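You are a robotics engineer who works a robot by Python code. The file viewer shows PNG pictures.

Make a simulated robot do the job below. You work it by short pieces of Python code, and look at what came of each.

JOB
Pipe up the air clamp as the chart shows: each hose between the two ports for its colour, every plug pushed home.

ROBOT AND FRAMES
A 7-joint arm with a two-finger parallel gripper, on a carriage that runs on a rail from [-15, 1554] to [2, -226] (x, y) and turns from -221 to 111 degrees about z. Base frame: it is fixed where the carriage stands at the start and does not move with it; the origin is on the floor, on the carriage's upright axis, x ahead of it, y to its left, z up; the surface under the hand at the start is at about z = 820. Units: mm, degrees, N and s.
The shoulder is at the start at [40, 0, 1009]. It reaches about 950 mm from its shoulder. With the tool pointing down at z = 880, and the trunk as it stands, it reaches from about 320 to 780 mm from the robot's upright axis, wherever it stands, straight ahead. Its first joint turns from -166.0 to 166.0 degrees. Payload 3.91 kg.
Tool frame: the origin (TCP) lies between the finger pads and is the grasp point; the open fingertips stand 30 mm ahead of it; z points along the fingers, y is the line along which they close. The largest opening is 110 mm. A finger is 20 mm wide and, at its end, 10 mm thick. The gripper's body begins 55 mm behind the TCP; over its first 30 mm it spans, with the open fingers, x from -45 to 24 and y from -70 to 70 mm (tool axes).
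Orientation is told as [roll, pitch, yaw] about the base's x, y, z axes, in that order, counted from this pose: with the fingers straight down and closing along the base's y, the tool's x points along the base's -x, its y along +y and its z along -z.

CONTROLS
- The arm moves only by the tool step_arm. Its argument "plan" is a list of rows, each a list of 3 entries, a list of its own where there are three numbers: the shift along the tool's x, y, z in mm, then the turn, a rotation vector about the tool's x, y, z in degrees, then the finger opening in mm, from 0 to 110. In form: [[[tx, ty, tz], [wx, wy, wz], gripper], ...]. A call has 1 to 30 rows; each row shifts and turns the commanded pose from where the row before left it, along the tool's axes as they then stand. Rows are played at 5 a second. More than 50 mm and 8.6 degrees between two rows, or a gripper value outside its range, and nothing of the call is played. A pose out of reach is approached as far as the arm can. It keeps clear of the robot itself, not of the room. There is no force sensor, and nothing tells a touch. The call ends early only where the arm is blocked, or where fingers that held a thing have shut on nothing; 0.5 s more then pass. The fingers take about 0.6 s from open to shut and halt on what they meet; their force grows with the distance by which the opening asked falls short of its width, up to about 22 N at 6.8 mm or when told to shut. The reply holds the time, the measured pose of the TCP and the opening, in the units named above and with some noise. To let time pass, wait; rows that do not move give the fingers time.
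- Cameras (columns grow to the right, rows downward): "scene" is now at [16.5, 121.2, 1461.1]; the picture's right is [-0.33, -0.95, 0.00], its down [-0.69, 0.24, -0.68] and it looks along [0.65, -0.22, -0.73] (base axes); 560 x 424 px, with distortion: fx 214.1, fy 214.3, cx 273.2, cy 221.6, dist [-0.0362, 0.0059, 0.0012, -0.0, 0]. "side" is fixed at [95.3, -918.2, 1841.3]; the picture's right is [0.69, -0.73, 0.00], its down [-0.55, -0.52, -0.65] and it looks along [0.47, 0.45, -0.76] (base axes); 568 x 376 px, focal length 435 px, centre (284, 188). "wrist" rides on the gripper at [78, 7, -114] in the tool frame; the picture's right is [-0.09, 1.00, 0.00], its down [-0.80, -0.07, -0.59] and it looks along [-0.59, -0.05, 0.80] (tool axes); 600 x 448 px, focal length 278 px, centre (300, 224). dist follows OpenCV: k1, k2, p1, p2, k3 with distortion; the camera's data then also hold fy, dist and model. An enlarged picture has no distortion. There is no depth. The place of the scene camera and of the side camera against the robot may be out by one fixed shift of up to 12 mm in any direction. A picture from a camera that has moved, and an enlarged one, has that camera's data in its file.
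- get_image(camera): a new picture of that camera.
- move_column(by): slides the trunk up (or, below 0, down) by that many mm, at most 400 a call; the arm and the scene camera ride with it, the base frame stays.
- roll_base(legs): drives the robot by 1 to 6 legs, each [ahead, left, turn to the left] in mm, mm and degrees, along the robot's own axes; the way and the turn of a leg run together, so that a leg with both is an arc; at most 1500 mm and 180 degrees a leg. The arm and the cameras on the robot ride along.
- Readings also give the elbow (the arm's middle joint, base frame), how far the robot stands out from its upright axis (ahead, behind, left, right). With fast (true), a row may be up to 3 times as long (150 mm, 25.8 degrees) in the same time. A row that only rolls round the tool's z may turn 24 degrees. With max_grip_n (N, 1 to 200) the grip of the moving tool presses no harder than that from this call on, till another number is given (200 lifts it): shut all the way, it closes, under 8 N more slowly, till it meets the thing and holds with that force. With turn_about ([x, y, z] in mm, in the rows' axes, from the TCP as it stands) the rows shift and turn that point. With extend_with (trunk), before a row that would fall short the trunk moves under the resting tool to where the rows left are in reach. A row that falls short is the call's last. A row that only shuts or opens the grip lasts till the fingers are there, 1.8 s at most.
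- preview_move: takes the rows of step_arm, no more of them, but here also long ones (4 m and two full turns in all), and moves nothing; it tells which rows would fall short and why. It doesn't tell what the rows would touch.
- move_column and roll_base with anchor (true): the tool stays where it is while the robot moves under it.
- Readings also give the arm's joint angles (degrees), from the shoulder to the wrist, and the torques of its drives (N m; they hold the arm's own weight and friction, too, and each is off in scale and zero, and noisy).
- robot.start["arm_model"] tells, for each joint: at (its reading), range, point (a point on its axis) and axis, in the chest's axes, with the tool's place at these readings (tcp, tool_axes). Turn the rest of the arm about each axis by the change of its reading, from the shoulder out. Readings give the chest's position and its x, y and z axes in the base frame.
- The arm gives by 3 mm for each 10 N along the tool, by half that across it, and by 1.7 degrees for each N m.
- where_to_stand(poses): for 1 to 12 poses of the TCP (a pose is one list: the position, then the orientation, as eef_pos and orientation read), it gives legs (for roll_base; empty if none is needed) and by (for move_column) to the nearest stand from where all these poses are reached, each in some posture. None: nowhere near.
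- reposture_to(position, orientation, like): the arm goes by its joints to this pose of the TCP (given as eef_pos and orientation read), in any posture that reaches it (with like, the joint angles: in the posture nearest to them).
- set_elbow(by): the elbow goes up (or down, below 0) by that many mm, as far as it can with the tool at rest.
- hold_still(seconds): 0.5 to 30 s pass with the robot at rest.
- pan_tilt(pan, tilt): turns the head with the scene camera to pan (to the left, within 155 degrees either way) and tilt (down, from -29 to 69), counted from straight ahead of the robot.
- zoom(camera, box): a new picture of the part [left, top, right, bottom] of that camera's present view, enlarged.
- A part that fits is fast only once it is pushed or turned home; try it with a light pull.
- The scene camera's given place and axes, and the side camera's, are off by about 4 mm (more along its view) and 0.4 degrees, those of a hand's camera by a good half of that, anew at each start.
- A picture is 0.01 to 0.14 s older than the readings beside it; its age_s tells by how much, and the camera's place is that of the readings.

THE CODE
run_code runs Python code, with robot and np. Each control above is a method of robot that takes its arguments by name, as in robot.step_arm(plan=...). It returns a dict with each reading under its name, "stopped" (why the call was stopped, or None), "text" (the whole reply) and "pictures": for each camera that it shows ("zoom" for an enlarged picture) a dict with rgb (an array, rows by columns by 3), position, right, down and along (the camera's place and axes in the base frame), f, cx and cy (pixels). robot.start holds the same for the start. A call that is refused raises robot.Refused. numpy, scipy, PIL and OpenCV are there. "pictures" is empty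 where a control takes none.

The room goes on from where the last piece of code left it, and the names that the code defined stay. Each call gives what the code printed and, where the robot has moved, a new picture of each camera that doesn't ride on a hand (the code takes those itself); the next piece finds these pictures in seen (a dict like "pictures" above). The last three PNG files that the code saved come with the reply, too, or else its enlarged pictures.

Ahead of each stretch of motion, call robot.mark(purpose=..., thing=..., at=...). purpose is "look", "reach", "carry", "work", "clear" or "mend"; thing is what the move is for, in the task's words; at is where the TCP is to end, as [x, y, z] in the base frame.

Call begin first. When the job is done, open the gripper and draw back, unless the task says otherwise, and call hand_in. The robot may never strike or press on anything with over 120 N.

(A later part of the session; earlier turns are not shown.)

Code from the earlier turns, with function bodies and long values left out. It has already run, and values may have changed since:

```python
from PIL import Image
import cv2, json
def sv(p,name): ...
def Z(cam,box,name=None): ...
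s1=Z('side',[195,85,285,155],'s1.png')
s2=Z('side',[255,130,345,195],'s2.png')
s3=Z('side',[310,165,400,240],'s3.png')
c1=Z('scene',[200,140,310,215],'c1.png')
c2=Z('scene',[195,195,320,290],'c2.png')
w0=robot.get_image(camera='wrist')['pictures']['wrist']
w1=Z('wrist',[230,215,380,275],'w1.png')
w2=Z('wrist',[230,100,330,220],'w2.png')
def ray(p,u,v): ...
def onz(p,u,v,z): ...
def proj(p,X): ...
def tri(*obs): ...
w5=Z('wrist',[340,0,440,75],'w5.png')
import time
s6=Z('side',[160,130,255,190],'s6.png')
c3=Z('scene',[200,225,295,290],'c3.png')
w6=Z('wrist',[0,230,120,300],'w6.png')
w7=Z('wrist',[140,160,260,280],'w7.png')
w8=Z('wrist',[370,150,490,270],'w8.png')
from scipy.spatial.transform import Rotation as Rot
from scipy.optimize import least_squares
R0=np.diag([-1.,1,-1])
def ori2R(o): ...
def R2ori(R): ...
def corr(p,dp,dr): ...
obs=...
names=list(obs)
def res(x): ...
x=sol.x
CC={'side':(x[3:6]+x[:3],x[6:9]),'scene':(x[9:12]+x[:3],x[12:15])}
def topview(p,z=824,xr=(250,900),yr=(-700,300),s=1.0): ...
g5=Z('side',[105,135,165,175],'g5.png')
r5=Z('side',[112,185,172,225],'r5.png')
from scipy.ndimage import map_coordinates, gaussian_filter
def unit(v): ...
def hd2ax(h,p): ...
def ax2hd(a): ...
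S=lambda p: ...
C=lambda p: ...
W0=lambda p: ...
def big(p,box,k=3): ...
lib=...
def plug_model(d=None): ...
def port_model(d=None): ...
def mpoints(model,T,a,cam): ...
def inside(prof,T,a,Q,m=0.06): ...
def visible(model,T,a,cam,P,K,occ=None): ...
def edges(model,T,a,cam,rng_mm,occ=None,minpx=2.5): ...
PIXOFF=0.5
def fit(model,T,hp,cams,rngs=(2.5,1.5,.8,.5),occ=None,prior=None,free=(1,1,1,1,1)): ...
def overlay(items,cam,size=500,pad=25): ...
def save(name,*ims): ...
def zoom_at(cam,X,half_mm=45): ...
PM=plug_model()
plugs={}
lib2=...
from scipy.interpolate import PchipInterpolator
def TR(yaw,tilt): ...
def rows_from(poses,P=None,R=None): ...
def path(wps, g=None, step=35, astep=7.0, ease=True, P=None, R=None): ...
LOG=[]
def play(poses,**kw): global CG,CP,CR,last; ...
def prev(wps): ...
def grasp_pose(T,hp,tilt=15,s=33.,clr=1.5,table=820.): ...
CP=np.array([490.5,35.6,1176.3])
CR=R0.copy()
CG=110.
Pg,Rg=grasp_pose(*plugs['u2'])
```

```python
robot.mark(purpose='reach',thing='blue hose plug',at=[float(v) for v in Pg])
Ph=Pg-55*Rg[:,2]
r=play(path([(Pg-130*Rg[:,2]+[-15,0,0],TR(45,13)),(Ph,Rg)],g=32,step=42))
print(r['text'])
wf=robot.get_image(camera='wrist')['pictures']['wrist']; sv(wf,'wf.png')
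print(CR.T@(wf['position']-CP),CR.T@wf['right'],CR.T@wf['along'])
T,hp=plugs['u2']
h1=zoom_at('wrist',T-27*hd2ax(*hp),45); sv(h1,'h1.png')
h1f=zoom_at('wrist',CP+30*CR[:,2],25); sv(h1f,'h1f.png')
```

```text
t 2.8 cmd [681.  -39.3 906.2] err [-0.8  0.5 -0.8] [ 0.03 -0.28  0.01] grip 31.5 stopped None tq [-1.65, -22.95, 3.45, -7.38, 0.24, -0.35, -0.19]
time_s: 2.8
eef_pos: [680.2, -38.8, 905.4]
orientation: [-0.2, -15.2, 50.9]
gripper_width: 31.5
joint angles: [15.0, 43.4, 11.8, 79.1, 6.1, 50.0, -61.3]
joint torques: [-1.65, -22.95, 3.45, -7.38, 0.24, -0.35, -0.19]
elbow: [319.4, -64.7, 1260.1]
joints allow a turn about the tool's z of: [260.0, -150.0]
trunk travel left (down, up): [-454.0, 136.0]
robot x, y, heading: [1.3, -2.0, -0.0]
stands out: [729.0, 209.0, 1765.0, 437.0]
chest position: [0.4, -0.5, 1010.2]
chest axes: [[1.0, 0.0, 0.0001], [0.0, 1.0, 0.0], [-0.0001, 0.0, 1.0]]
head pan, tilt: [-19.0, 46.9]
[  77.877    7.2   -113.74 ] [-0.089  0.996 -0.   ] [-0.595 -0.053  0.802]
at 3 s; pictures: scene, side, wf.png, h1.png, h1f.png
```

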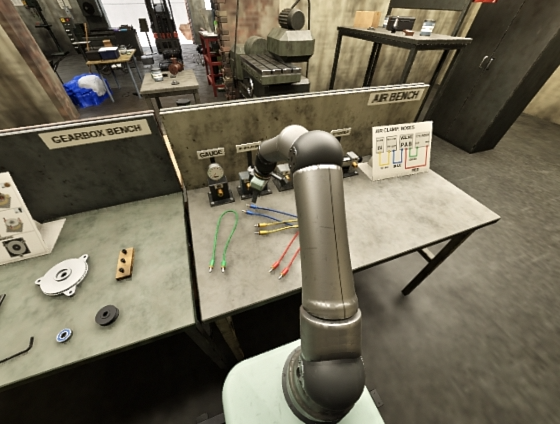

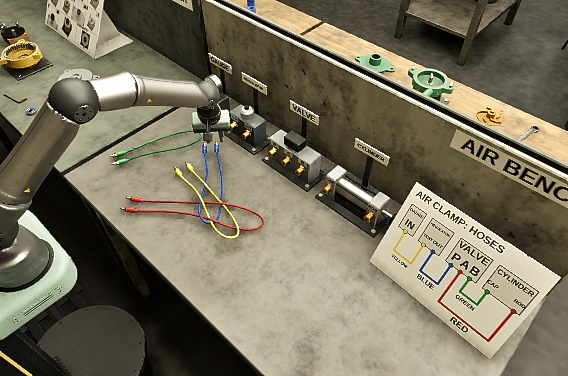

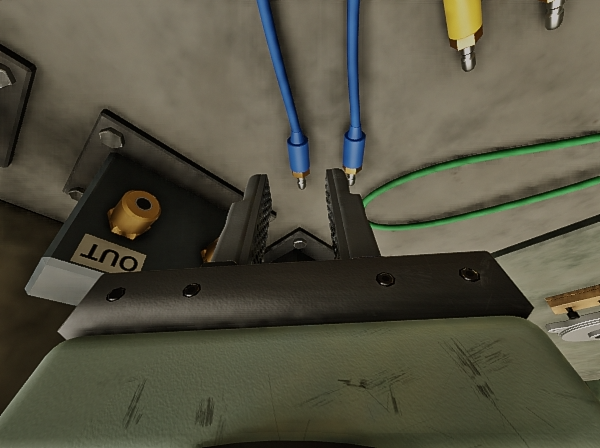

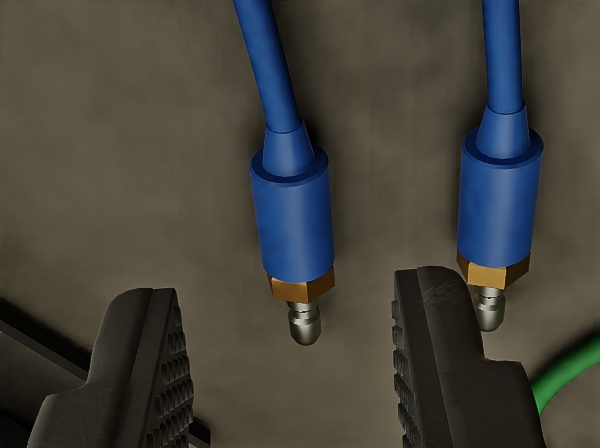

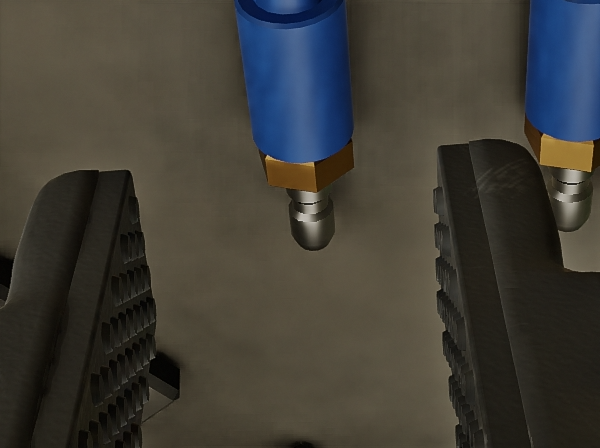

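```python
h2=zoom_at('wrist',np.array([762,-92.6,879.3]),25); 
h3=zoom_at('wrist',np.array([770.8,-123.5,832.3]),30); sv(h3,'h3.png')
h4=zoom_at('wrist',np.array([565,-5,827.5]),40); sv(h4,'h4.png')
HE=np.zeros(6)
def Wc(p,he=None):
    he=HE if he is None else he
    M=np.c_[p['right'],p['down'],p['along']]
    return corr(p,M@he[:3],M@he[3:])
PO=port_model()
ims=[]
for c in (Wc(h2),Wc(w1),S(s1),C(c1)):
    T,hp,inf=fit(PO,[758.1,-92.6,879.3],[180,0],[c],free=(0,1,1,0,0),rngs=(3,2,1,.5)); print(T,inf['med']); ims.append(overlay([(PO,T,hp)],c,400,20))
save('o.png',*ims)
for nm in('u1','u2'):
    T,hp,inf=fit(PM,*plugs[nm],[Wc(h1)],rngs=(3,2,1,.5)); print(nm,T,hp,inf['med'],T-plugs[nm][0])
```

```text
[758.1   -91.302 882.582] 0.7086084262473993
[758.1   -93.898 879.704] 0.4438126176730548
[758.1   -91.522 878.381] 0.4713956141724805
[758.1   -93.193 878.526] 0.47575567670970104
u1 [685.775  30.004 823.183] [52.154 -9.273] 0.44880261644271174 [ 1.655  2.228 -4.252]
u2 [718.547   4.967 825.758] [50.331 -3.127] 0.12884094779419203 [ 3.491  2.438 -1.441]
at 3 s; pictures: h3.png, h4.png, o.png
```

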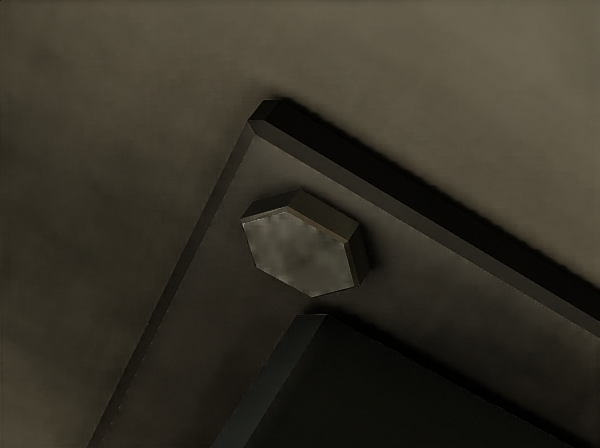

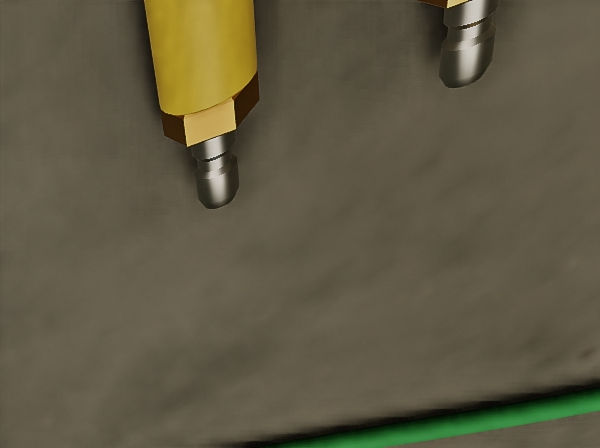

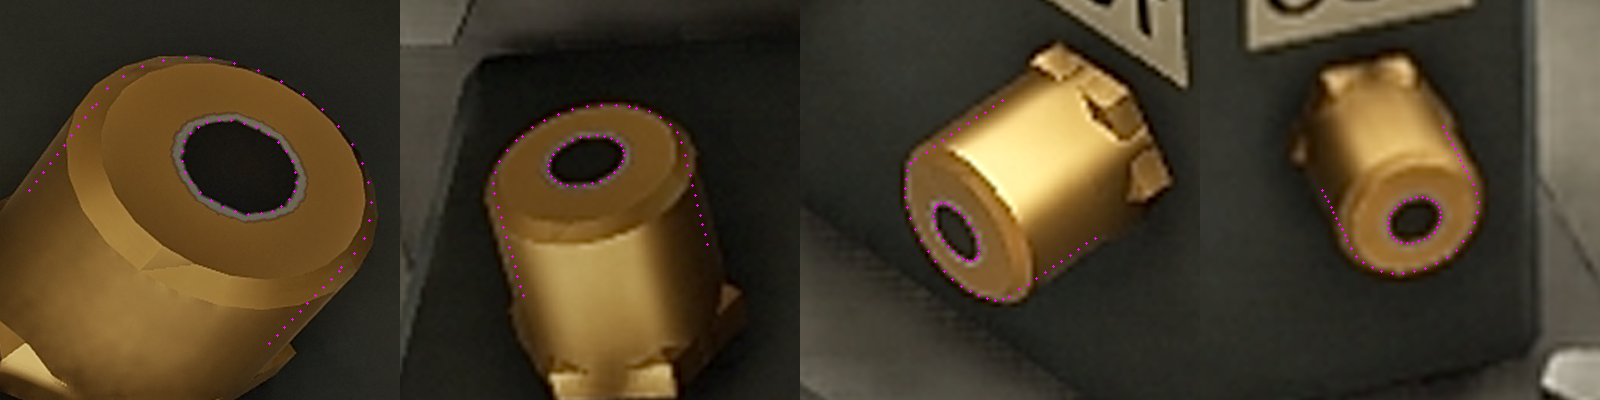

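```python
lib3=r'''
def port_model(d=None):
    D=dict(rh=3.9,ro=10.5,L=20,ch=1.3,sh=0.); D.update(d or {})
    prof=[(0.02,D['ro']-D['ch']),(D['ch'],D['ro']),(D['L'],D['ro'])]
    limbs=[(2,D['ro'],D['L']-4,D['ro'],10)]
    circ=[(-abs(D['sh']),D['rh'],28,'all'),(D['ch'],D['ro'],36,'sil'),(0,D['ro']-D['ch'],36,'all')]
    return prof,limbs,circ
DP=dict(rn=3.5,Lh=22,Lb=46,rb=7.4,r1=4.8,r2=3.5,rt=2.2); DO=dict(rh=3.9,ro=10.5,ch=1.3,sh=0.2)
def camc(kind,p,par=None):
    if par is None: par=np.r_[HE,np.r_[CC['side']],np.r_[CC['scene']]]
    if kind=='w': return Wc(p,par[:6])
    o=6 if kind=='s' else 12
    return corr(p,par[o:o+3],par[o+3:o+6])
def BA(rngs=(2,1,.5,.35),dims=True):
    global HE,CC,PM,PO
    on=list(OBJ); pn=list(PTS); kp=list(DP); ko=list(DO)
    z=np.r_[HE,np.r_[CC['side']],np.r_[CC['scene']],[DP[k] for k in kp],[DO[k] for k in ko],np.concatenate([np.r_[OBJ[n]['T'],OBJ[n]['hp']] for n in on]),np.concatenate([PTS[n]['X'] for n in pn])]
    n0=18+len(kp)+len(ko); z0=z.copy()
    def un(z):
        return z[:18],{'plug':plug_model(dict(zip(kp,z[18:]))),'port':port_model(dict(zip(ko,z[18+len(kp):])))},z[n0:n0+5*len(on)].reshape(-1,5),z[n0+5*len(on):].reshape(-1,3)
    for rg in rngs:
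        par,M,O,X=un(z)
        E=[[edges(M[OBJ[n]['m']],o[:3],hd2ax(*o[3:]),camc(k,p,par),rg) for k,p in OBJ[n]['v']] for n,o in zip(on,O)]
        def blocks(z):
            par,M,O,X=un(z); B=[]
            for i,(n,o) in enumerate(zip(on,O)):
                r=[]; a=hd2ax(*o[3:])
                for (k,p),e in zip(OBJ[n]['v'],E[i]):
                    c=camc(k,p,par); P=mpoints(M[OBJ[n]['m']],o[:3],a,c)[0][e['idx']]
                    r.append(((proj(c,P)-e['q'])*e['n']).sum(1)*e['w']*.5)
                if OBJ[n]['m']=='port': r.append((o[3:]-[180.3,0])*.5)
                B.append((np.concatenate(r),n0+5*i,5))
            for i,n in enumerate(pn):
                B.append((np.concatenate([(proj(camc(k,p,par),X[i])-[u,v])*.5 for k,p,u,v in PTS[n]['v']]),n0+5*len(on)+3*i,3))
            r=[par[:3]/2*.3,par[3:6]/.25*.3,(par[6:9]-par[12:15])/4*.3,par[6:9]/8*.3,par[9:12]/.3*.3,par[15:18]/.3*.3,(z[18:n0]-z0[18:n0])*(.3 if dims else 300)]
            B.append((np.concatenate(r),0,0)); return B
        B=blocks(z); sp=np.zeros((sum(len(b[0]) for b in B),len(z)),bool); sp[:,:n0]=1; i=0
        for r,j,m in B: sp[i:i+len(r),j:j+m]=1; i+=len(r)
        f=lambda z:np.concatenate([b[0] for b in blocks(z)])
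        from scipy.optimize._numdiff import approx_derivative
        npri=len(B[-1][0])
        for it in range(3):
            r=f(z); J=approx_derivative(f,z,method='2-point',abs_step=1e-4,sparsity=sp).toarray()
            dz=np.zeros(len(z))
            for k in range(10):
                w=1/(1+((r+J@dz)/(.35 if rg<1 else 1))**2); w[-npri:]=1
                H=J.T@(J*w[:,None]); dz=-np.linalg.solve(H+1e-6*np.eye(len(z)),J.T@(w*r))
            z=z+dz
    par,M,O,X=un(z); sd=np.sqrt(np.diag(np.linalg.inv(H+1e-6*np.eye(len(z)))))*.3
    HE=par[:6].copy(); CC={'side':(par[6:9],par[9:12]),'scene':(par[12:15],par[15:18])}; PM,PO=M['plug'],M['port']
    DP.update(zip(kp,z[18:])); DO.update(zip(ko,z[18+len(kp):]))
    print('HE',HE,sd[:6]);print(CC);print({k:round(float(v),2) for k,v in {**DP,**DO}.items()})
    for n,o,b in zip(on,O,blocks(z)): OBJ[n]['T'],OBJ[n]['hp']=o[:3],o[3:]; print(n,o.round(2),round(2*np.median(np.abs(b[0])),2))
    for n,x_ in zip(pn,X): PTS[n]['X']=x_
def mpoints(model,T,a,cam):
    prof,limbs,circ=model; o=np.array(cam['position']); P=[];TG=[];K=[]
    v=o-T; e1=unit(v-(v@a)*a); e2=np.cross(a,e1); dp=v@e1
    for s0,r0,s1,r1,n in limbs:
        k=(r1-r0)/(s1-s0); c=min(1,max(-1,(r0+k*(-(v@a)-s0))/dp)); sn=np.sqrt(1-c*c)
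        s=(s0+(.05+.9*np.arange(n)/(n-1))*(s1-s0))[:,None]
        for sg in(1,-1):
            u=c*e1+sg*sn*e2; P.append(T-s*a+(r0+k*(s-s0))*u); TG.append(np.tile(-a+k*u,(n,1)));K+=[0]*n
    for s,r,n,kind in circ:
        t=(np.arange(n)*2*np.pi/n)[:,None]
        P.append(T-s*a+r*(np.cos(t)*e1+np.sin(t)*e2)); TG.append(np.cos(t)*e2-np.sin(t)*e1);K+=[1 if kind=='sil' else 0]*n
    return np.vstack(P),np.vstack(TG),np.array(K)
'''
exec(lib3)
XB=dict(zip(names,x[21:].reshape(-1,3)))
OBJ={}
def addo(n,m,T,hp,v): OBJ[n]=dict(m=m,T=np.array(T,float),hp=np.array(hp,float),v=v)
for n in('IN','TEST','OUT'): addo(n,'port',XB[n],[180,0],[('s',s1),('c',c1),('w',w1)])
OBJ['OUT']['v'].append(('w',h2))
for n in('P','A'): addo(n,'port',XB[n],[180,0],[('s',s2),('c',c1)])
for n in('CAP','ROD'): addo(n,'port',XB[n],[180,0],[('s',s3),('w',w6)])
addo('u2','plug',*plugs['u2'],[('s',s6),('w',w2),('c',c2),('w',h1)])
addo('u1','plug',*plugs['u1'],[('s',s6),('w',w2),('c',c2),('w',h1)])
addo('y1','plug',*plugs['y1'],[('s',s6),('w',w2),('c',c3),('w',h4)])
addo('y2','plug',*plugs['y2'],[('s',s6),('w',w2),('c',c3),('w',h4)])
for n in('g1','g2'): addo(n,'plug',*plugs[n],[('s',g5),('w',w5),('c',c3)])
for n in('r1','r2'): addo(n,'plug',*plugs[n],[('s',r5),('c',c3)])
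PTS={n:dict(X=XB[n],v=list(obs[n])) for n in names if n[0]=='b'}
PTS['b4']['v'].append(('w',h3,299,254))
HE=np.array([2.,0,0,0,0,0])
t0=time.time();BA(rngs=(4,3,2,1,.5,.35));print(time.time()-t0)
save('o.png',overlay([(PO,OBJ['OUT']['T'],OBJ['OUT']['hp'])],Wc(h2)),overlay([(PM,OBJ['u2']['T'],OBJ['u2']['hp'])],Wc(h1)),overlay([(PM,OBJ['y2']['T'],OBJ['y2']['hp'])],Wc(h4)))
def intool(p,u,v,P,R,z=30):
    o,d=ray(Wc(p),u,v); o=R.T@(o-P); d=R.T@d; return o+d*(z-o[2])/d[2]
print(intool(h1f,131,170,CP,CR),intool(h1f,438,145,CP,CR))
for p,u,v in((w7,295,73),(w7,330,180),(w8,178,53),(w8,163,167)): print(intool(p,u,v,np.array([490,34.7,1176.1]),R0))
```

```text
HE [-0.05  -0.999 -0.928 -0.241  0.278 -0.15 ] [0.937 1.39  1.39  0.049 0.093 0.098]
{'side': (array([-15.047,   1.52 ,   3.186]), array([ 0.29 , -0.383,  0.061])), 'scene': (array([-8.677, -1.341,  5.676]), array([-0.194, -0.427,  0.114]))}
{'rn': 1.91, 'Lh': 21.89, 'Lb': 45.29, 'rb': 7.42, 'r1': 5.11, 'r2': 3.3, 'rt': 2.64, 'rh': 3.78, 'ro': 10.9, 'ch': -0.05, 'sh': 1.91}
IN [758.36 100.94 883.03 181.09   0.21] 0.25
TEST [759.57 -26.92 882.57 180.56   0.21] 0.25
OUT [760.15 -90.89 882.32 180.48  -0.87] 0.24
P [ 761.36 -210.69  881.75  180.67    0.57] 0.25
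A [ 761.93 -268.63  881.5   180.73    0.54] 0.25
CAP [ 763.39 -433.48  881.1   179.69    0.47] 0.25
ROD [ 764.71 -583.24  880.59  179.43    0.56] 0.28
u2 [716.19   3.77 830.25  50.59   0.59] 0.25
u1 [685.23  28.98 830.34  50.58   0.73] 0.27
y1 [545.5   12.63 829.73  76.64   1.27] 0.32
y2 [584.07   3.52 829.85  76.66   1.53] 0.39
g1 [425.52 200.67 833.23 161.16   4.41] 0.33
g2 [407.99 159.4  838.22 167.83  11.24] 0.3
r1 [364.23  11.7  830.43 122.18   3.07] 0.41
r2 [329.61  -9.76 829.8  123.54   2.37] 0.4
9.51115107536316
[  8.589 -17.181  30.   ] [ 8.715 16.402 30.   ]
[  9.406 -56.96   30.   ]
[-10.442 -57.134  30.   ]
[ 9.314 56.205 30.   ]
[-10.454  56.258  30.   ]
at 3 s; pictures: o.png
```

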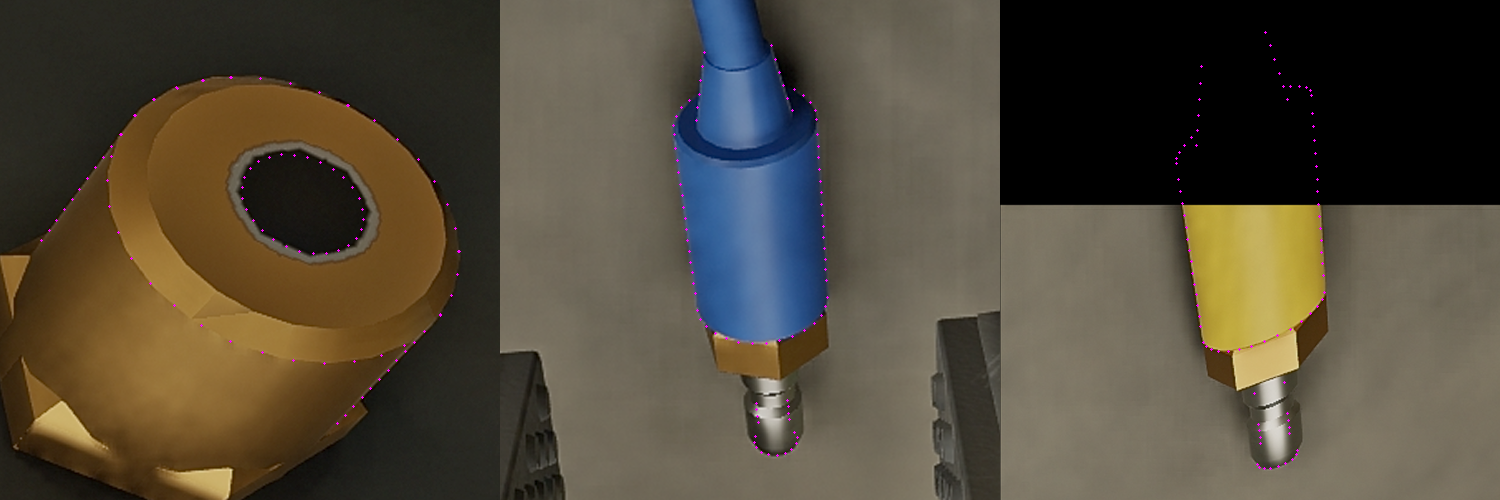

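```python
def plug_model(d=None):
    D=dict(rn=3.4,Ln=16,Lh=22,Lb=45.3,rb=7.45,Lr=54,r1=5.,r2=3.5,ch=3,rt=2.4); D.update(d or {})
    prof=[(0,D['rt']),(D['ch'],D['rn']),(D['Ln'],D['rn']),(D['Ln']+.01,7.3),(D['Lh'],7.3),(D['Lh']+.01,D['rb']),(D['Lb'],D['rb']),(D['Lb']+.01,D['r1']),(D['Lr'],D['r2']),(D['Lr']+.01,3),(75,3)]
    limbs=[(D['Lh']+1,D['rb'],D['Lb']-1,D['rb'],16),(D['Lb'],D['r1'],D['Lr'],D['r2'],6)]
    circ=[(0,D['rt'],24,'sil'),(D['Lh'],D['rb'],30,'all'),(D['Lb'],D['rb'],40,'sil'),(D['Lr'],D['r2'],16,'all')]
    return prof,limbs,circ
DP=dict(Lh=22,Lb=45.3,rb=7.45,r1=5.,r2=3.5,rt=2.5,Lr=54); DO=dict(rh=4.1,ro=10.95,ch=1.5,sh=0.2)
for n,o in OBJ.items():
    if o['m']=='port': o['T']=o['T']-[1.5,0,0]
BA(rngs=(.5,.4,.3,.25))
save('o.png',overlay([(PO,OBJ['OUT']['T'],OBJ['OUT']['hp'])],Wc(h2)),overlay([(PM,OBJ['u2']['T'],OBJ['u2']['hp'])],Wc(h1)),overlay([(PM,OBJ['y2']['T'],OBJ['y2']['hp'])],Wc(w2)))
print(intool(h1f,131,170,CP,CR),intool(h1f,438,145,CP,CR))
for p,u,v in((w7,295,73),(w7,330,180),(w8,178,53),(w8,163,167)): print(intool(p,u,v,np.array([490,34.7,1176.1]),R0))
```

```text
HE [ 1.602 -0.338 -0.779 -0.099  0.2   -0.209] [0.925 1.389 1.388 0.048 0.091 0.097]
{'side': (array([-10.975,   4.778,   4.745]), array([ 0.222, -0.196,  0.102])), 'scene': (array([-6.931, -0.19 ,  6.83 ]), array([-0.254, -0.28 ,  0.145]))}
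{'Lh': 21.95, 'Lb': 45.42, 'rb': 7.42, 'r1': 5.08, 'r2': 3.37, 'rt': 2.67, 'Lr': 53.82, 'rh': 3.83, 'ro': 10.91, 'ch': 1.59, 'sh': 0.41}
IN [756.1  101.87 882.73 180.6   -0.12] 0.24
TEST [757.29 -25.84 882.46 180.22  -0.39] 0.24
OUT [757.85 -89.73 882.39 180.52  -0.55] 0.25
P [ 759.21 -209.3   881.93  179.97    0.02] 0.25
A [ 759.73 -267.17  881.78  180.08   -0.14] 0.25
CAP [ 761.17 -431.88  881.69  180.29   -0.17] 0.23
ROD [ 762.54 -581.42  881.43  180.74   -0.18] 0.23
u2 [715.33   4.95 830.05  50.74  -0.11] 0.25
u1 [684.37  30.1  830.12  50.76  -0.07] 0.25
y1 [544.51  13.67 829.88  77.07   0.11] 0.25
y2 [583.13   4.57 829.84  76.98   0.4 ] 0.26
g1 [424.93 201.07 833.71 161.65   4.44] 0.25
g2 [407.62 159.79 839.7  168.34  12.57] 0.25
r1 [363.65  12.42 831.33 122.42   2.54] 0.26
r2 [329.04  -9.06 830.9  123.94   2.03] 0.26
[  8.138 -15.827  30.   ] [ 8.288 17.783 30.   ]
[  8.925 -55.668  30.   ]
[-10.916 -55.819  30.   ]
[ 8.916 57.587 30.   ]
[-10.822  57.623  30.   ]
at 3 s; pictures: o.png
```

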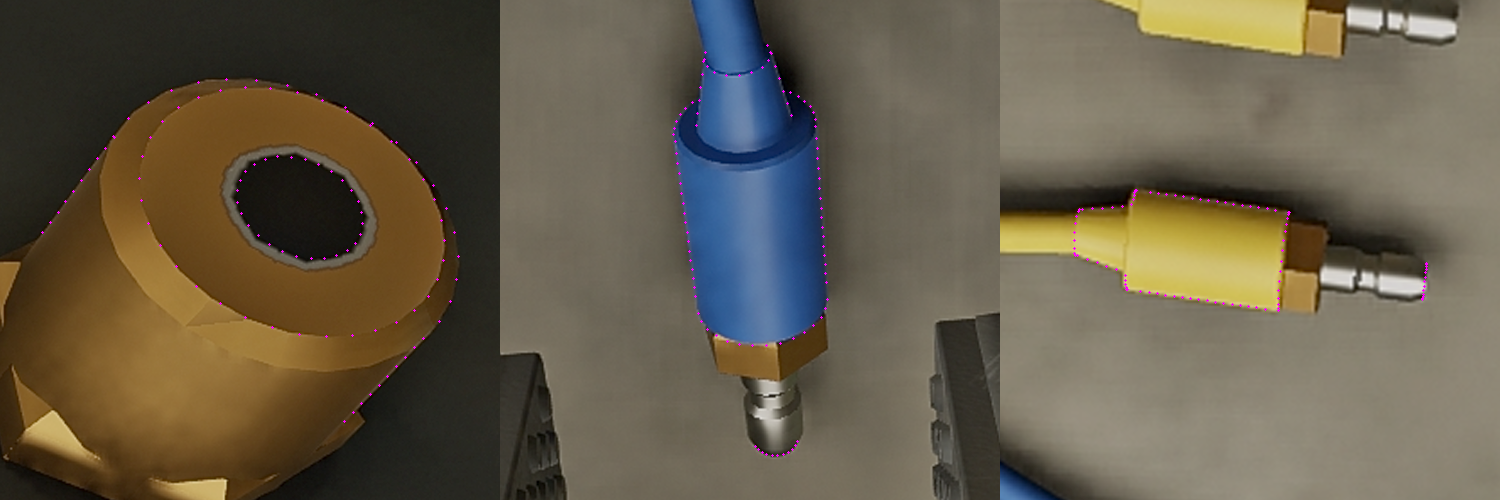

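```python
cam_t=np.array([78.,6.97,-113.8])
az=np.radians(5.105); el=np.arcsin(0.5955)
Mt=np.c_[[-np.sin(az),np.cos(az),0],[-np.cos(el)*np.cos(az),-np.cos(el)*np.sin(az),-np.sin(el)],[-np.sin(el)*np.cos(az),-np.sin(el)*np.sin(az),np.cos(el)]]
def toolpose(p):
    M=Rot.from_matrix(np.c_[p['right'],p['down'],p['along']]).as_matrix(); R=M@Mt.T
    return np.array(p['position'])-R@cam_t,R
for p in(w0,wf): P_,R_=toolpose(p); print(P_,R2ori(R_))
FING=[(w7,295,73,10,-55),(w7,330,180,-10,-55),(w8,178,53,10,55),(w8,163,167,-10,55),(h1f,131,170,10,-15.9),(h1f,438,145,10,15.9)]
def fres(he):
    r=[]
    for p,u,v,sx,sy in FING:
        P_,R_=toolpose(p); r+=list(proj(Wc(p,he),P_+R_@[sx*.98,sy+np.sign(sy)*.6,30])-[u,v])
    return np.array(r)*.3
lib3=lib3.replace("r=[par[:3]/2*.3,","r=[fres(par[:6]),par[:3]/2*.3,")
exec(lib3[lib3.index('def BA('):])
BA(rngs=(.4,.4,.3))
print(fres(HE)/.3)
T,hp=OBJ['u2']['T'],OBJ['u2']['hp']
print(grasp_pose(T,hp,table=T[2]-7.5)[0],Pg)
```

```text
[ 489.77    34.975 1175.94 ] [0.021 0.116 0.002]
[681.016 -38.901 906.396] [ -0.008 -15.125  50.841]
HE [ 0.16  -2.099  1.541 -0.226  0.409 -0.189] [0.089 0.072 0.201 0.008 0.018 0.058]
{'side': (array([-10.253,   1.37 ,  -0.118]), array([ 0.353, -0.276,  0.185])), 'scene': (array([-7.41 , -3.006,  3.484]), array([-0.08 , -0.391,  0.257]))}
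{'Lh': 21.94, 'Lb': 45.41, 'rb': 7.42, 'r1': 5.08, 'r2': 3.37, 'rt': 2.68, 'Lr': 53.82, 'rh': 3.83, 'ro': 10.91, 'ch': 1.59, 'sh': 0.4}
IN [757.14 102.33 880.48 180.64  -0.17] 0.24
TEST [758.52 -25.47 879.91 180.29  -0.44] 0.25
OUT [759.17 -89.4  879.65 180.65  -0.64] 0.25
P [ 760.78 -208.97  878.84  180.07    0.  ] 0.25
A [ 761.38 -266.86  878.56  180.18   -0.16] 0.24
CAP [ 763.1  -431.7   878.04  180.4    -0.32] 0.21
ROD [ 764.76 -581.32  877.35  180.93   -0.35] 0.21
u2 [716.54   5.41 827.49  50.87   0.09] 0.25
u1 [685.5   30.53 827.62  50.89   0.15] 0.25
y1 [545.52  13.83 827.23  77.22   0.4 ] 0.25
y2 [584.23   4.8  827.17  77.11   0.7 ] 0.25
g1 [425.59 200.97 831.37 161.82   4.42] 0.24
g2 [408.36 159.67 837.19 168.48  12.48] 0.25
r1 [364.58  12.24 828.43 122.55   2.69] 0.25
r2 [330.    -9.3  827.9  124.06   2.18] 0.26
[-0.245 -0.804  0.83  -0.335  0.138 -0.548 -0.647  0.371 -0.573 -0.259  0.084  1.069]
[691.378 -25.512 853.061] [689.973 -28.264 853.066]
at 3 s; pictures: none, as the robot has not moved
```

```python
def mark(pu,th,at): robot.mark(purpose=pu,thing=th,at=[float(v) for v in at])
Pg,Rg=grasp_pose(T,hp,table=820,s=33.5)
mark('reach','blue hose plug',Pg)
ps=path([(Pg-22*Rg[:,2],Rg),(Pg,Rg)],step=18)
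play(ps+[(Pg,Rg,32),(Pg,Rg,0)])
k1=zoom_at('wrist',T-25*hd2ax(*hp),32)
P_,R_=toolpose(k1);print(P_-CP,R2ori(R_))
def finger_occ(P_,R_,w=14.):
    def occ(Q):
        q=(Q-P_)@R_
        return (np.abs(q[...,0])<11)&(np.abs(q[...,1])>w/2-.6)&(np.abs(q[...,1])<w/2+18)&(q[...,2]<31)
    return occ
T1,hp1,inf=fit(PM,T,hp,[Wc(k1)],occ=finger_occ(P_,R_));print(T1,hp1,inf['med'],inf['n'])
save('k.png',overlay([(PM,T1,hp1)],Wc(k1),600,60))
```

```text
t 4.6 cmd [691.1 -25.9 853.1] err [-0.1 -0.8 -1.2] [ 0.03 -0.28 -0.12] grip 13.6 stopped None tq [-1.46, -23.07, 3.38, -6.88, 0.24, -0.28, -0.2]
[-1.32  -0.499 -1.654] [ -0.116 -15.127  50.871]
[705.795  -5.596 836.259] [50.394 -9.141] 0.5952851881779475 44
at 5 s; pictures: scene, side, k.png
```

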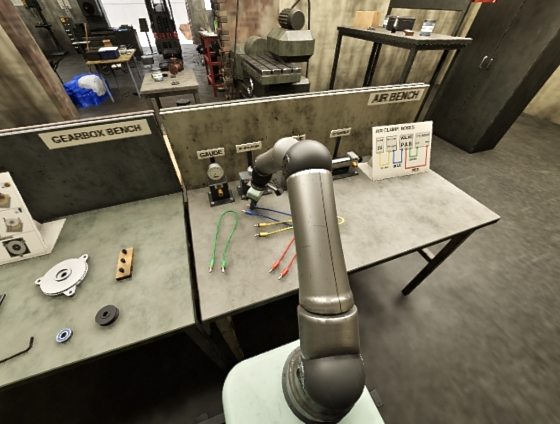

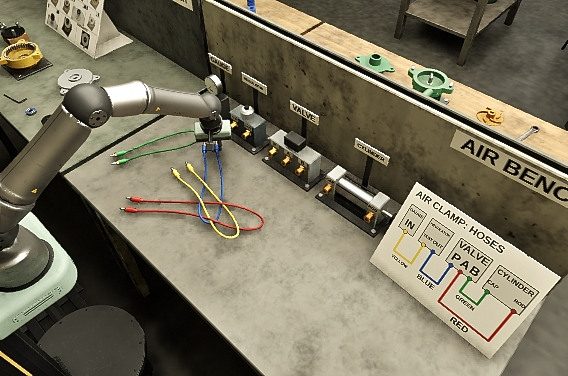

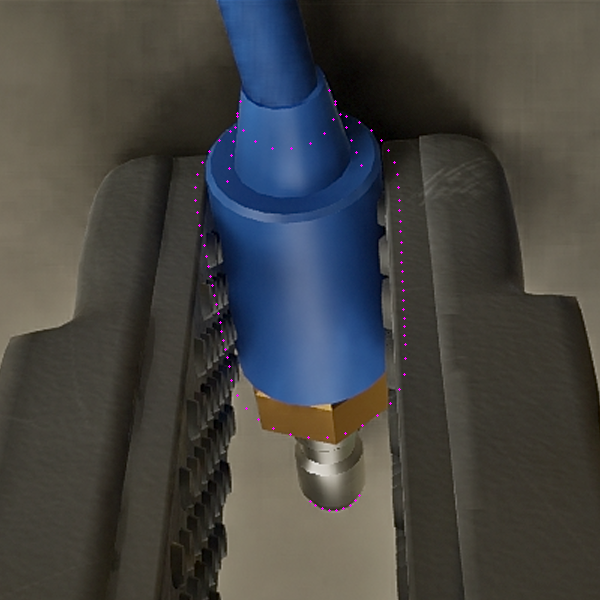

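```python
def colmask(p,col):
    im=gaussian_filter(np.asarray(p['rgb'],float),(.7,.7,0)); s=im.sum(-1)+12; r_,g_,b_=[im[...,i]/s for i in range(3)]
    m={'blue':(b_-r_-.05)/.15,'green':(g_-np.maximum(r_,b_)-.03)/.12,'red':(r_-1.75*g_+.3*b_-.02)/.15,'yellow':np.minimum((g_-b_-.12)/.1,(g_-.74*r_)/.04)}[col]
    q=dict(p); q['rgb']=np.repeat(np.clip(m,0,1)[...,None]*120+60,3,-1); return q
def fitplug(T,hp,cams,col,occ=None,prior=None,coarse=(3,2,1,.6),free=(1,1,1,1,1)):
    M0=(PM[0],PM[1],PM[2][1:3]); T0=np.array(T,float); a0=hd2ax(*hp)
    pr=lambda T_,a_:np.r_[((T_-33*a_)-(T0-33*a0))*.3,(a_-a0)*10]
    T,hp,inf=fit(M0,T,hp,[colmask(c,col) for c in cams],rngs=coarse,prior=pr,occ=occ,free=free)
    return fit(PM,T,hp,cams,rngs=(.6,.4,.3,.2),occ=occ,prior=prior,free=free)
T1,hp1,inf=fitplug(T,hp,[Wc(k1)],'blue',occ=finger_occ(P_,R_,17));print(T1,hp1,inf['med'],inf['n'])
save('k.png',overlay([(PM,T1,hp1)],Wc(k1),600,60),overlay([(PM,T1,hp1)],colmask(Wc(k1),'blue'),600,60))
Tt=R_.T@(T1-P_); at=R_.T@hd2ax(*hp1); print(Tt,at, R_.T@(T-P_))
```

```text
[718.14    6.534 830.144] [50.157 15.948] 0.49856723360269894 49
[-36.413  -1.181  31.877] [-1.    -0.012 -0.014] [-33.903  -0.644  33.941]
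at 5 s; pictures: k.png
```

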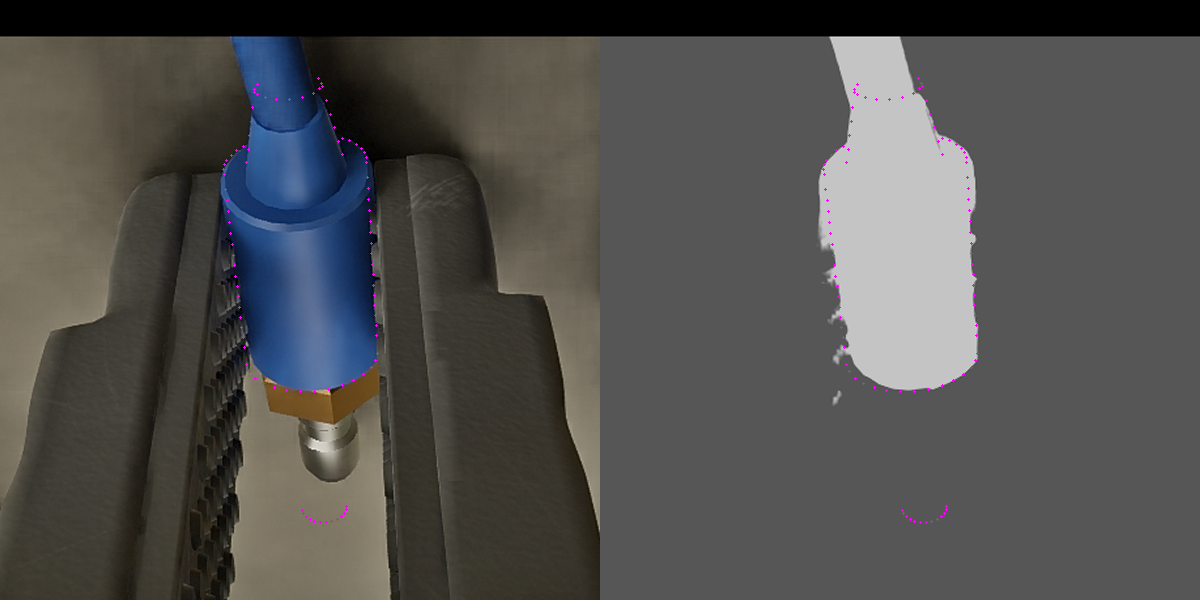

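```python
def hand_model():
    D=DP; prof=[(0,D['rt']),(3,3.4),(16,3.4),(16.01,7.3),(D['Lh'],7.3),(D['Lh']+.01,D['rb']),(D['Lb'],D['rb']),(46,6.75),(46.01,4.95),(D['Lr'],D['r2']),(D['Lr']+.01,3),(75,3)]
    limbs=[(D['Lh']+1,D['rb'],D['Lb']-1,D['rb'],10),(46,4.95,D['Lr'],D['r2'],8)]
    circ=[(0,D['rt'],40,'sil'),(D['Lh'],D['rb'],50,'all'),(D['Lb']-.1,D['rb'],60,'all'),(46.02,6.75,50,'all'),(46.02,4.97,40,'all'),(D['Lr'],D['r2'],30,'all')]
    return prof,limbs,circ
HM=hand_model()
def score(model,T,a,cam,GX,GY,vis):
    P,TG,K=mpoints(model,T,a,cam); P=P[vis];TG=TG[vis]
    uv=proj(cam,P); t=proj(cam,P+TG*.1)-uv; t/=np.linalg.norm(t,axis=1)[:,None]; u=np.clip(np.round(uv-PIXOFF).astype(int),0,[GX.shape[1]-1,GX.shape[0]-1])
    g=np.linalg.norm(-GX[u[:,1],u[:,0]]*t[:,1:2]+GY[u[:,1],u[:,0]]*t[:,0:1],axis=1)
    return np.mean(np.minimum(g,5))
def coarse(model,T,hp,cam,ds=np.arange(-3,3.1,.3),dy=np.arange(-1.5,1.6,.25),dp=np.arange(-8,8.1,1),dh=(-1,0,1),s0=33):
    im=np.sqrt(np.asarray(cam['rgb'],float)+8)*16; GX=gaussian_filter(im,(2,2,0),order=(0,1,0)); GY=gaussian_filter(im,(2,2,0),order=(1,0,0))
    a=hd2ax(*hp); G=T-s0*a; v=unit(G-cam['position']); ey=unit(np.cross(v,a)); ex=np.cross(ey,v)
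    P,TG,K=mpoints(model,T,a,cam); vis=visible(model,T,a,cam,P,K); best=(-1,)
    for p in dp:
      for h in dh:
        a_=hd2ax(hp[0]+h,hp[1]+p)
        for s in ds:
            for y in dy:
                T_=G+s*ex+y*ey+s0*a_; sc=score(model,T_,a_,cam,GX,GY,vis)
                if sc>best[0]: best=(sc,T_,np.array([hp[0]+h,hp[1]+p]))
    return best
def fithand(T,hp,cam,extra=(),**kw):
    sc,T0,hp0=coarse(HM,np.array(T,float),hp,cam,**kw); a0=hd2ax(*hp0); v=unit(T0-33*a0-cam['position'])
    pr=lambda T_,a_:np.r_[((T_-33*a_)-(T0-33*a0))@v*.3]
    T1,hp1,inf=fit(HM,T0,hp0,[cam]+list(extra),rngs=(.35,.3,.25,.2),prior=pr); inf['sc']=sc
    return T1,hp1,inf
T1,hp1,inf=fithand(T,hp,Wc(k1));print(T1,hp1,inf['med'],inf['n'],inf['sc'])
save('k.png',overlay([(HM,T1,hp1)],Wc(k1),800,30))
Tt=R_.T@(T1-P_); at=R_.T@hd2ax(*hp1); print(Tt,at, R_.T@(T-P_))
```

```text
[714.368   3.971 826.846] [51.069  0.084] 0.34914058113131485 205 4.6863452418542355
[-31.335   0.131  33.917] [-0.966  0.004  0.26 ] [-33.903  -0.644  33.941]
at 5 s; pictures: k.png
```

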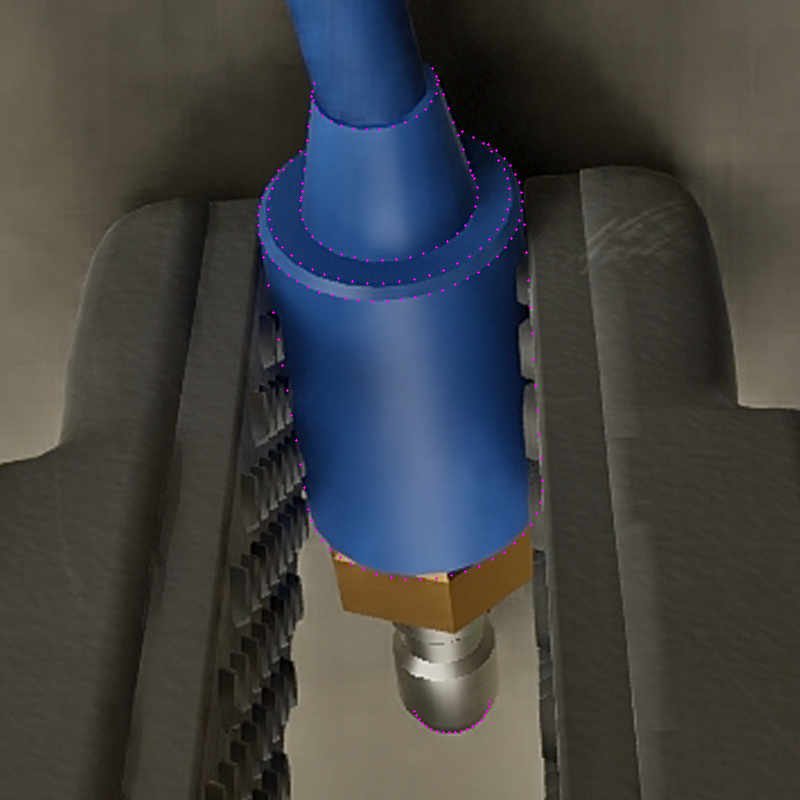

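```python
YAW=0.4
def pose_for(tip,Tt,at,yaw=YAW,pitch=0.):
    # tool pose that puts the plug's tip at tip, its axis along the port's
    a=hd2ax(yaw,pitch); ey=np.array([-np.sin(np.radians(yaw)),np.cos(np.radians(yaw)),0]); A=np.c_[a,ey,np.cross(a,ey)]
    yt=unit(np.array([0,1.,0])-at[1]*at); B=np.c_[at,yt,np.cross(at,yt)]; R=A@B.T
    return np.asarray(tip)-R@Tt,R
AX=hd2ax(YAW,0)
Pp,Rp=pose_for(OBJ['P']['T']-14*AX+[0,0,.5],Tt,at); print(Pp,R2ori(Rp))
mark('carry','blue hose plug to valve port P',Pp)
play(path([(CP+[-4,-6,40],TR(46,15)),([682,-120,912],TR(20,15)),([692,-195,906],TR(3,15)),(Pp,Rp)],step=28))
def look_port(name,gap=14,side=True):
    global P_,R_,kw,ks,kc
    X=OBJ[name]['T']
    kw=zoom_at('wrist',X-(gap+14)*AX,40); P_,R_=toolpose(kw)
    ks=zoom_at('side',X-20*AX,40); kc=zoom_at('scene',X-20*AX,40)
    print('tool-cmd',P_-CP,R2ori(R_)-R2ori(CR))
look_port('P'); sv(kw,'kw.png'); sv(ks,'ks.png')
```

```text
[ 707.713 -209.312  903.968] [  0.    -15.042   0.172]
t 7.0 cmd [ 707.7 -209.3  904. ] err [-0.   0.   2.6] [-0.1  -0.06 -0.2 ] grip 13.6 stopped None tq [-1.64, -23.62, 1.82, -8.7, 0.22, -0.49, -0.26]
tool-cmd [-0.261 -1.166  2.257] [-0.123  0.018  0.013]
at 7 s; pictures: scene, side, kw.png, ks.png
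```

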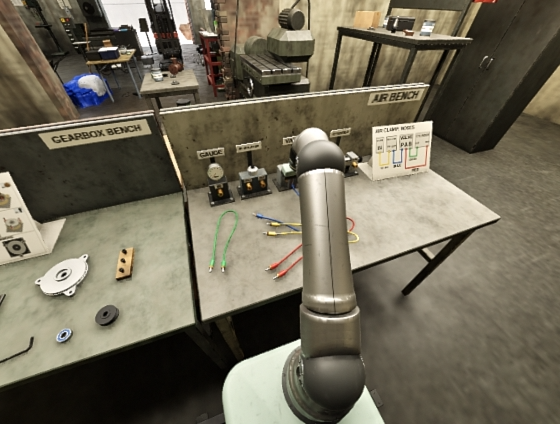

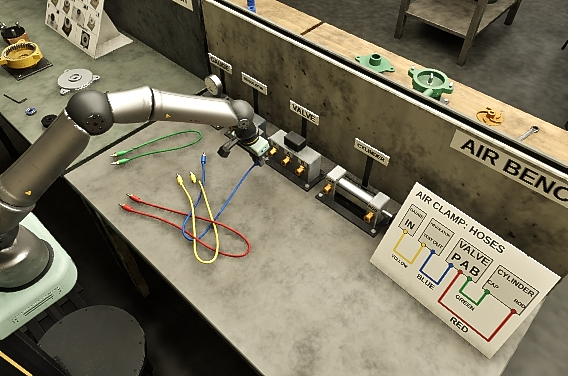

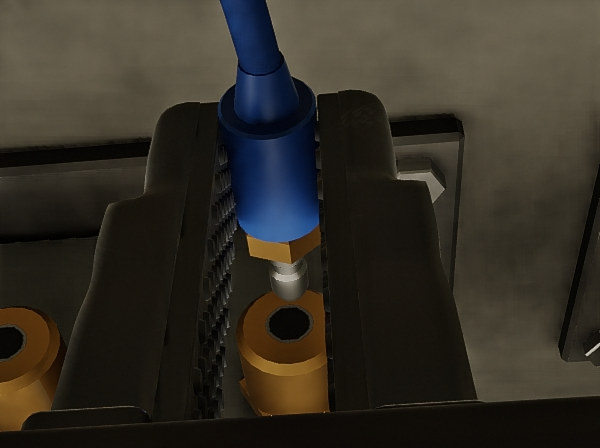

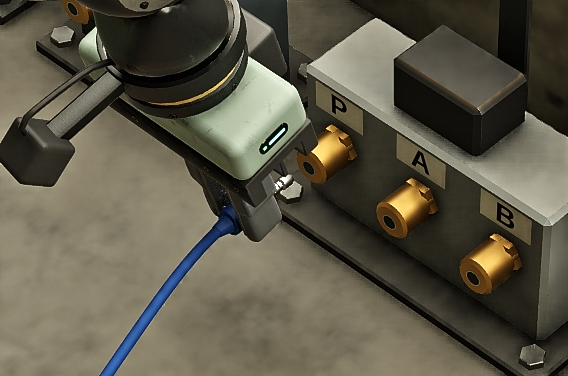

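```python
T1,hp1,inf=fithand(P_+R_@Tt,ax2hd(R_@at),Wc(kw),ds=np.arange(-1.5,1.6,.3),dy=np.arange(-.75,.8,.25));print(T1,hp1,inf['med'],inf['sc'])
Tt1=R_.T@(T1-P_); at1=R_.T@hd2ax(*hp1); print(Tt1,at1)
def find_hole(cam,X,rad=7):
    # dark disc ringed by brass near the projection of X
    best=(-1e9,); im=gaussian_filter(np.asarray(cam['rgb'],float)[...,0],1)
    t=np.arange(24)*np.pi/12; U=np.c_[0*t,np.cos(t),np.sin(t)]
    for dy in np.arange(-rad,rad+.1,.25):
        for dz in np.arange(-rad,rad+.1,.25):
            c=X+[0,dy,dz]; a=proj(cam,c+3.3*U)-.5; b=proj(cam,c+5.1*U)-.5
            s=np.minimum(map_coordinates(im,b.T[::-1],order=1),90).mean()-np.minimum(map_coordinates(im,a.T[::-1],order=1),90).mean()
            if s>best[0]: best=(s,c)
    return best[1]
kA=zoom_at('wrist',OBJ['A']['T']+[0,-25,0],45)
Xp=find_hole(Wc(kw),OBJ['P']['T']); print('hole',Xp)
Tp,hpp,inf=fit(PO,Xp,[180.4,0],[Wc(kw)],rngs=(.5,.4,.3,.2),free=(1,1,1,0,0),occ=finger_occ(P_,R_));print('wrist only',Tp,inf['med'])
Tp2,hpp,inf=fit(PO,Xp,[180.4,0],[Wc(kw),S(s2),C(c1)],rngs=(.5,.4,.3,.2),free=(1,1,1,0,0),occ=finger_occ(P_,R_));print('all',Tp2,inf['med'])
save('k.png',overlay([(HM,T1,hp1),(PO,Tp,hpp)],Wc(kw),700,20),overlay([(HM,T1,hp1),(PO,Tp,hpp)],S(ks),700,20))
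def top(name='top.png',**kw_):
    sa=Z('side',[90,90,390,300]); Image.fromarray(topview(S(sa),xr=(200,850),**kw_)).save(name)
top(); sv(kA,'kA.png')
```

```text
[ 747.098 -210.163  881.179] [0.69  0.282] 0.49487033138708136 4.658746096023814
[-31.799   0.261  34.466] [-0.967  0.009  0.254]
hole [ 760.776 -211.466  879.095]
wrist only [ 759.577 -211.212  880.203] 0.46200314607261433
all [ 762.495 -211.543  878.208] 0.6668125146228022
at 8 s; pictures: k.png, top.png, kA.png
```

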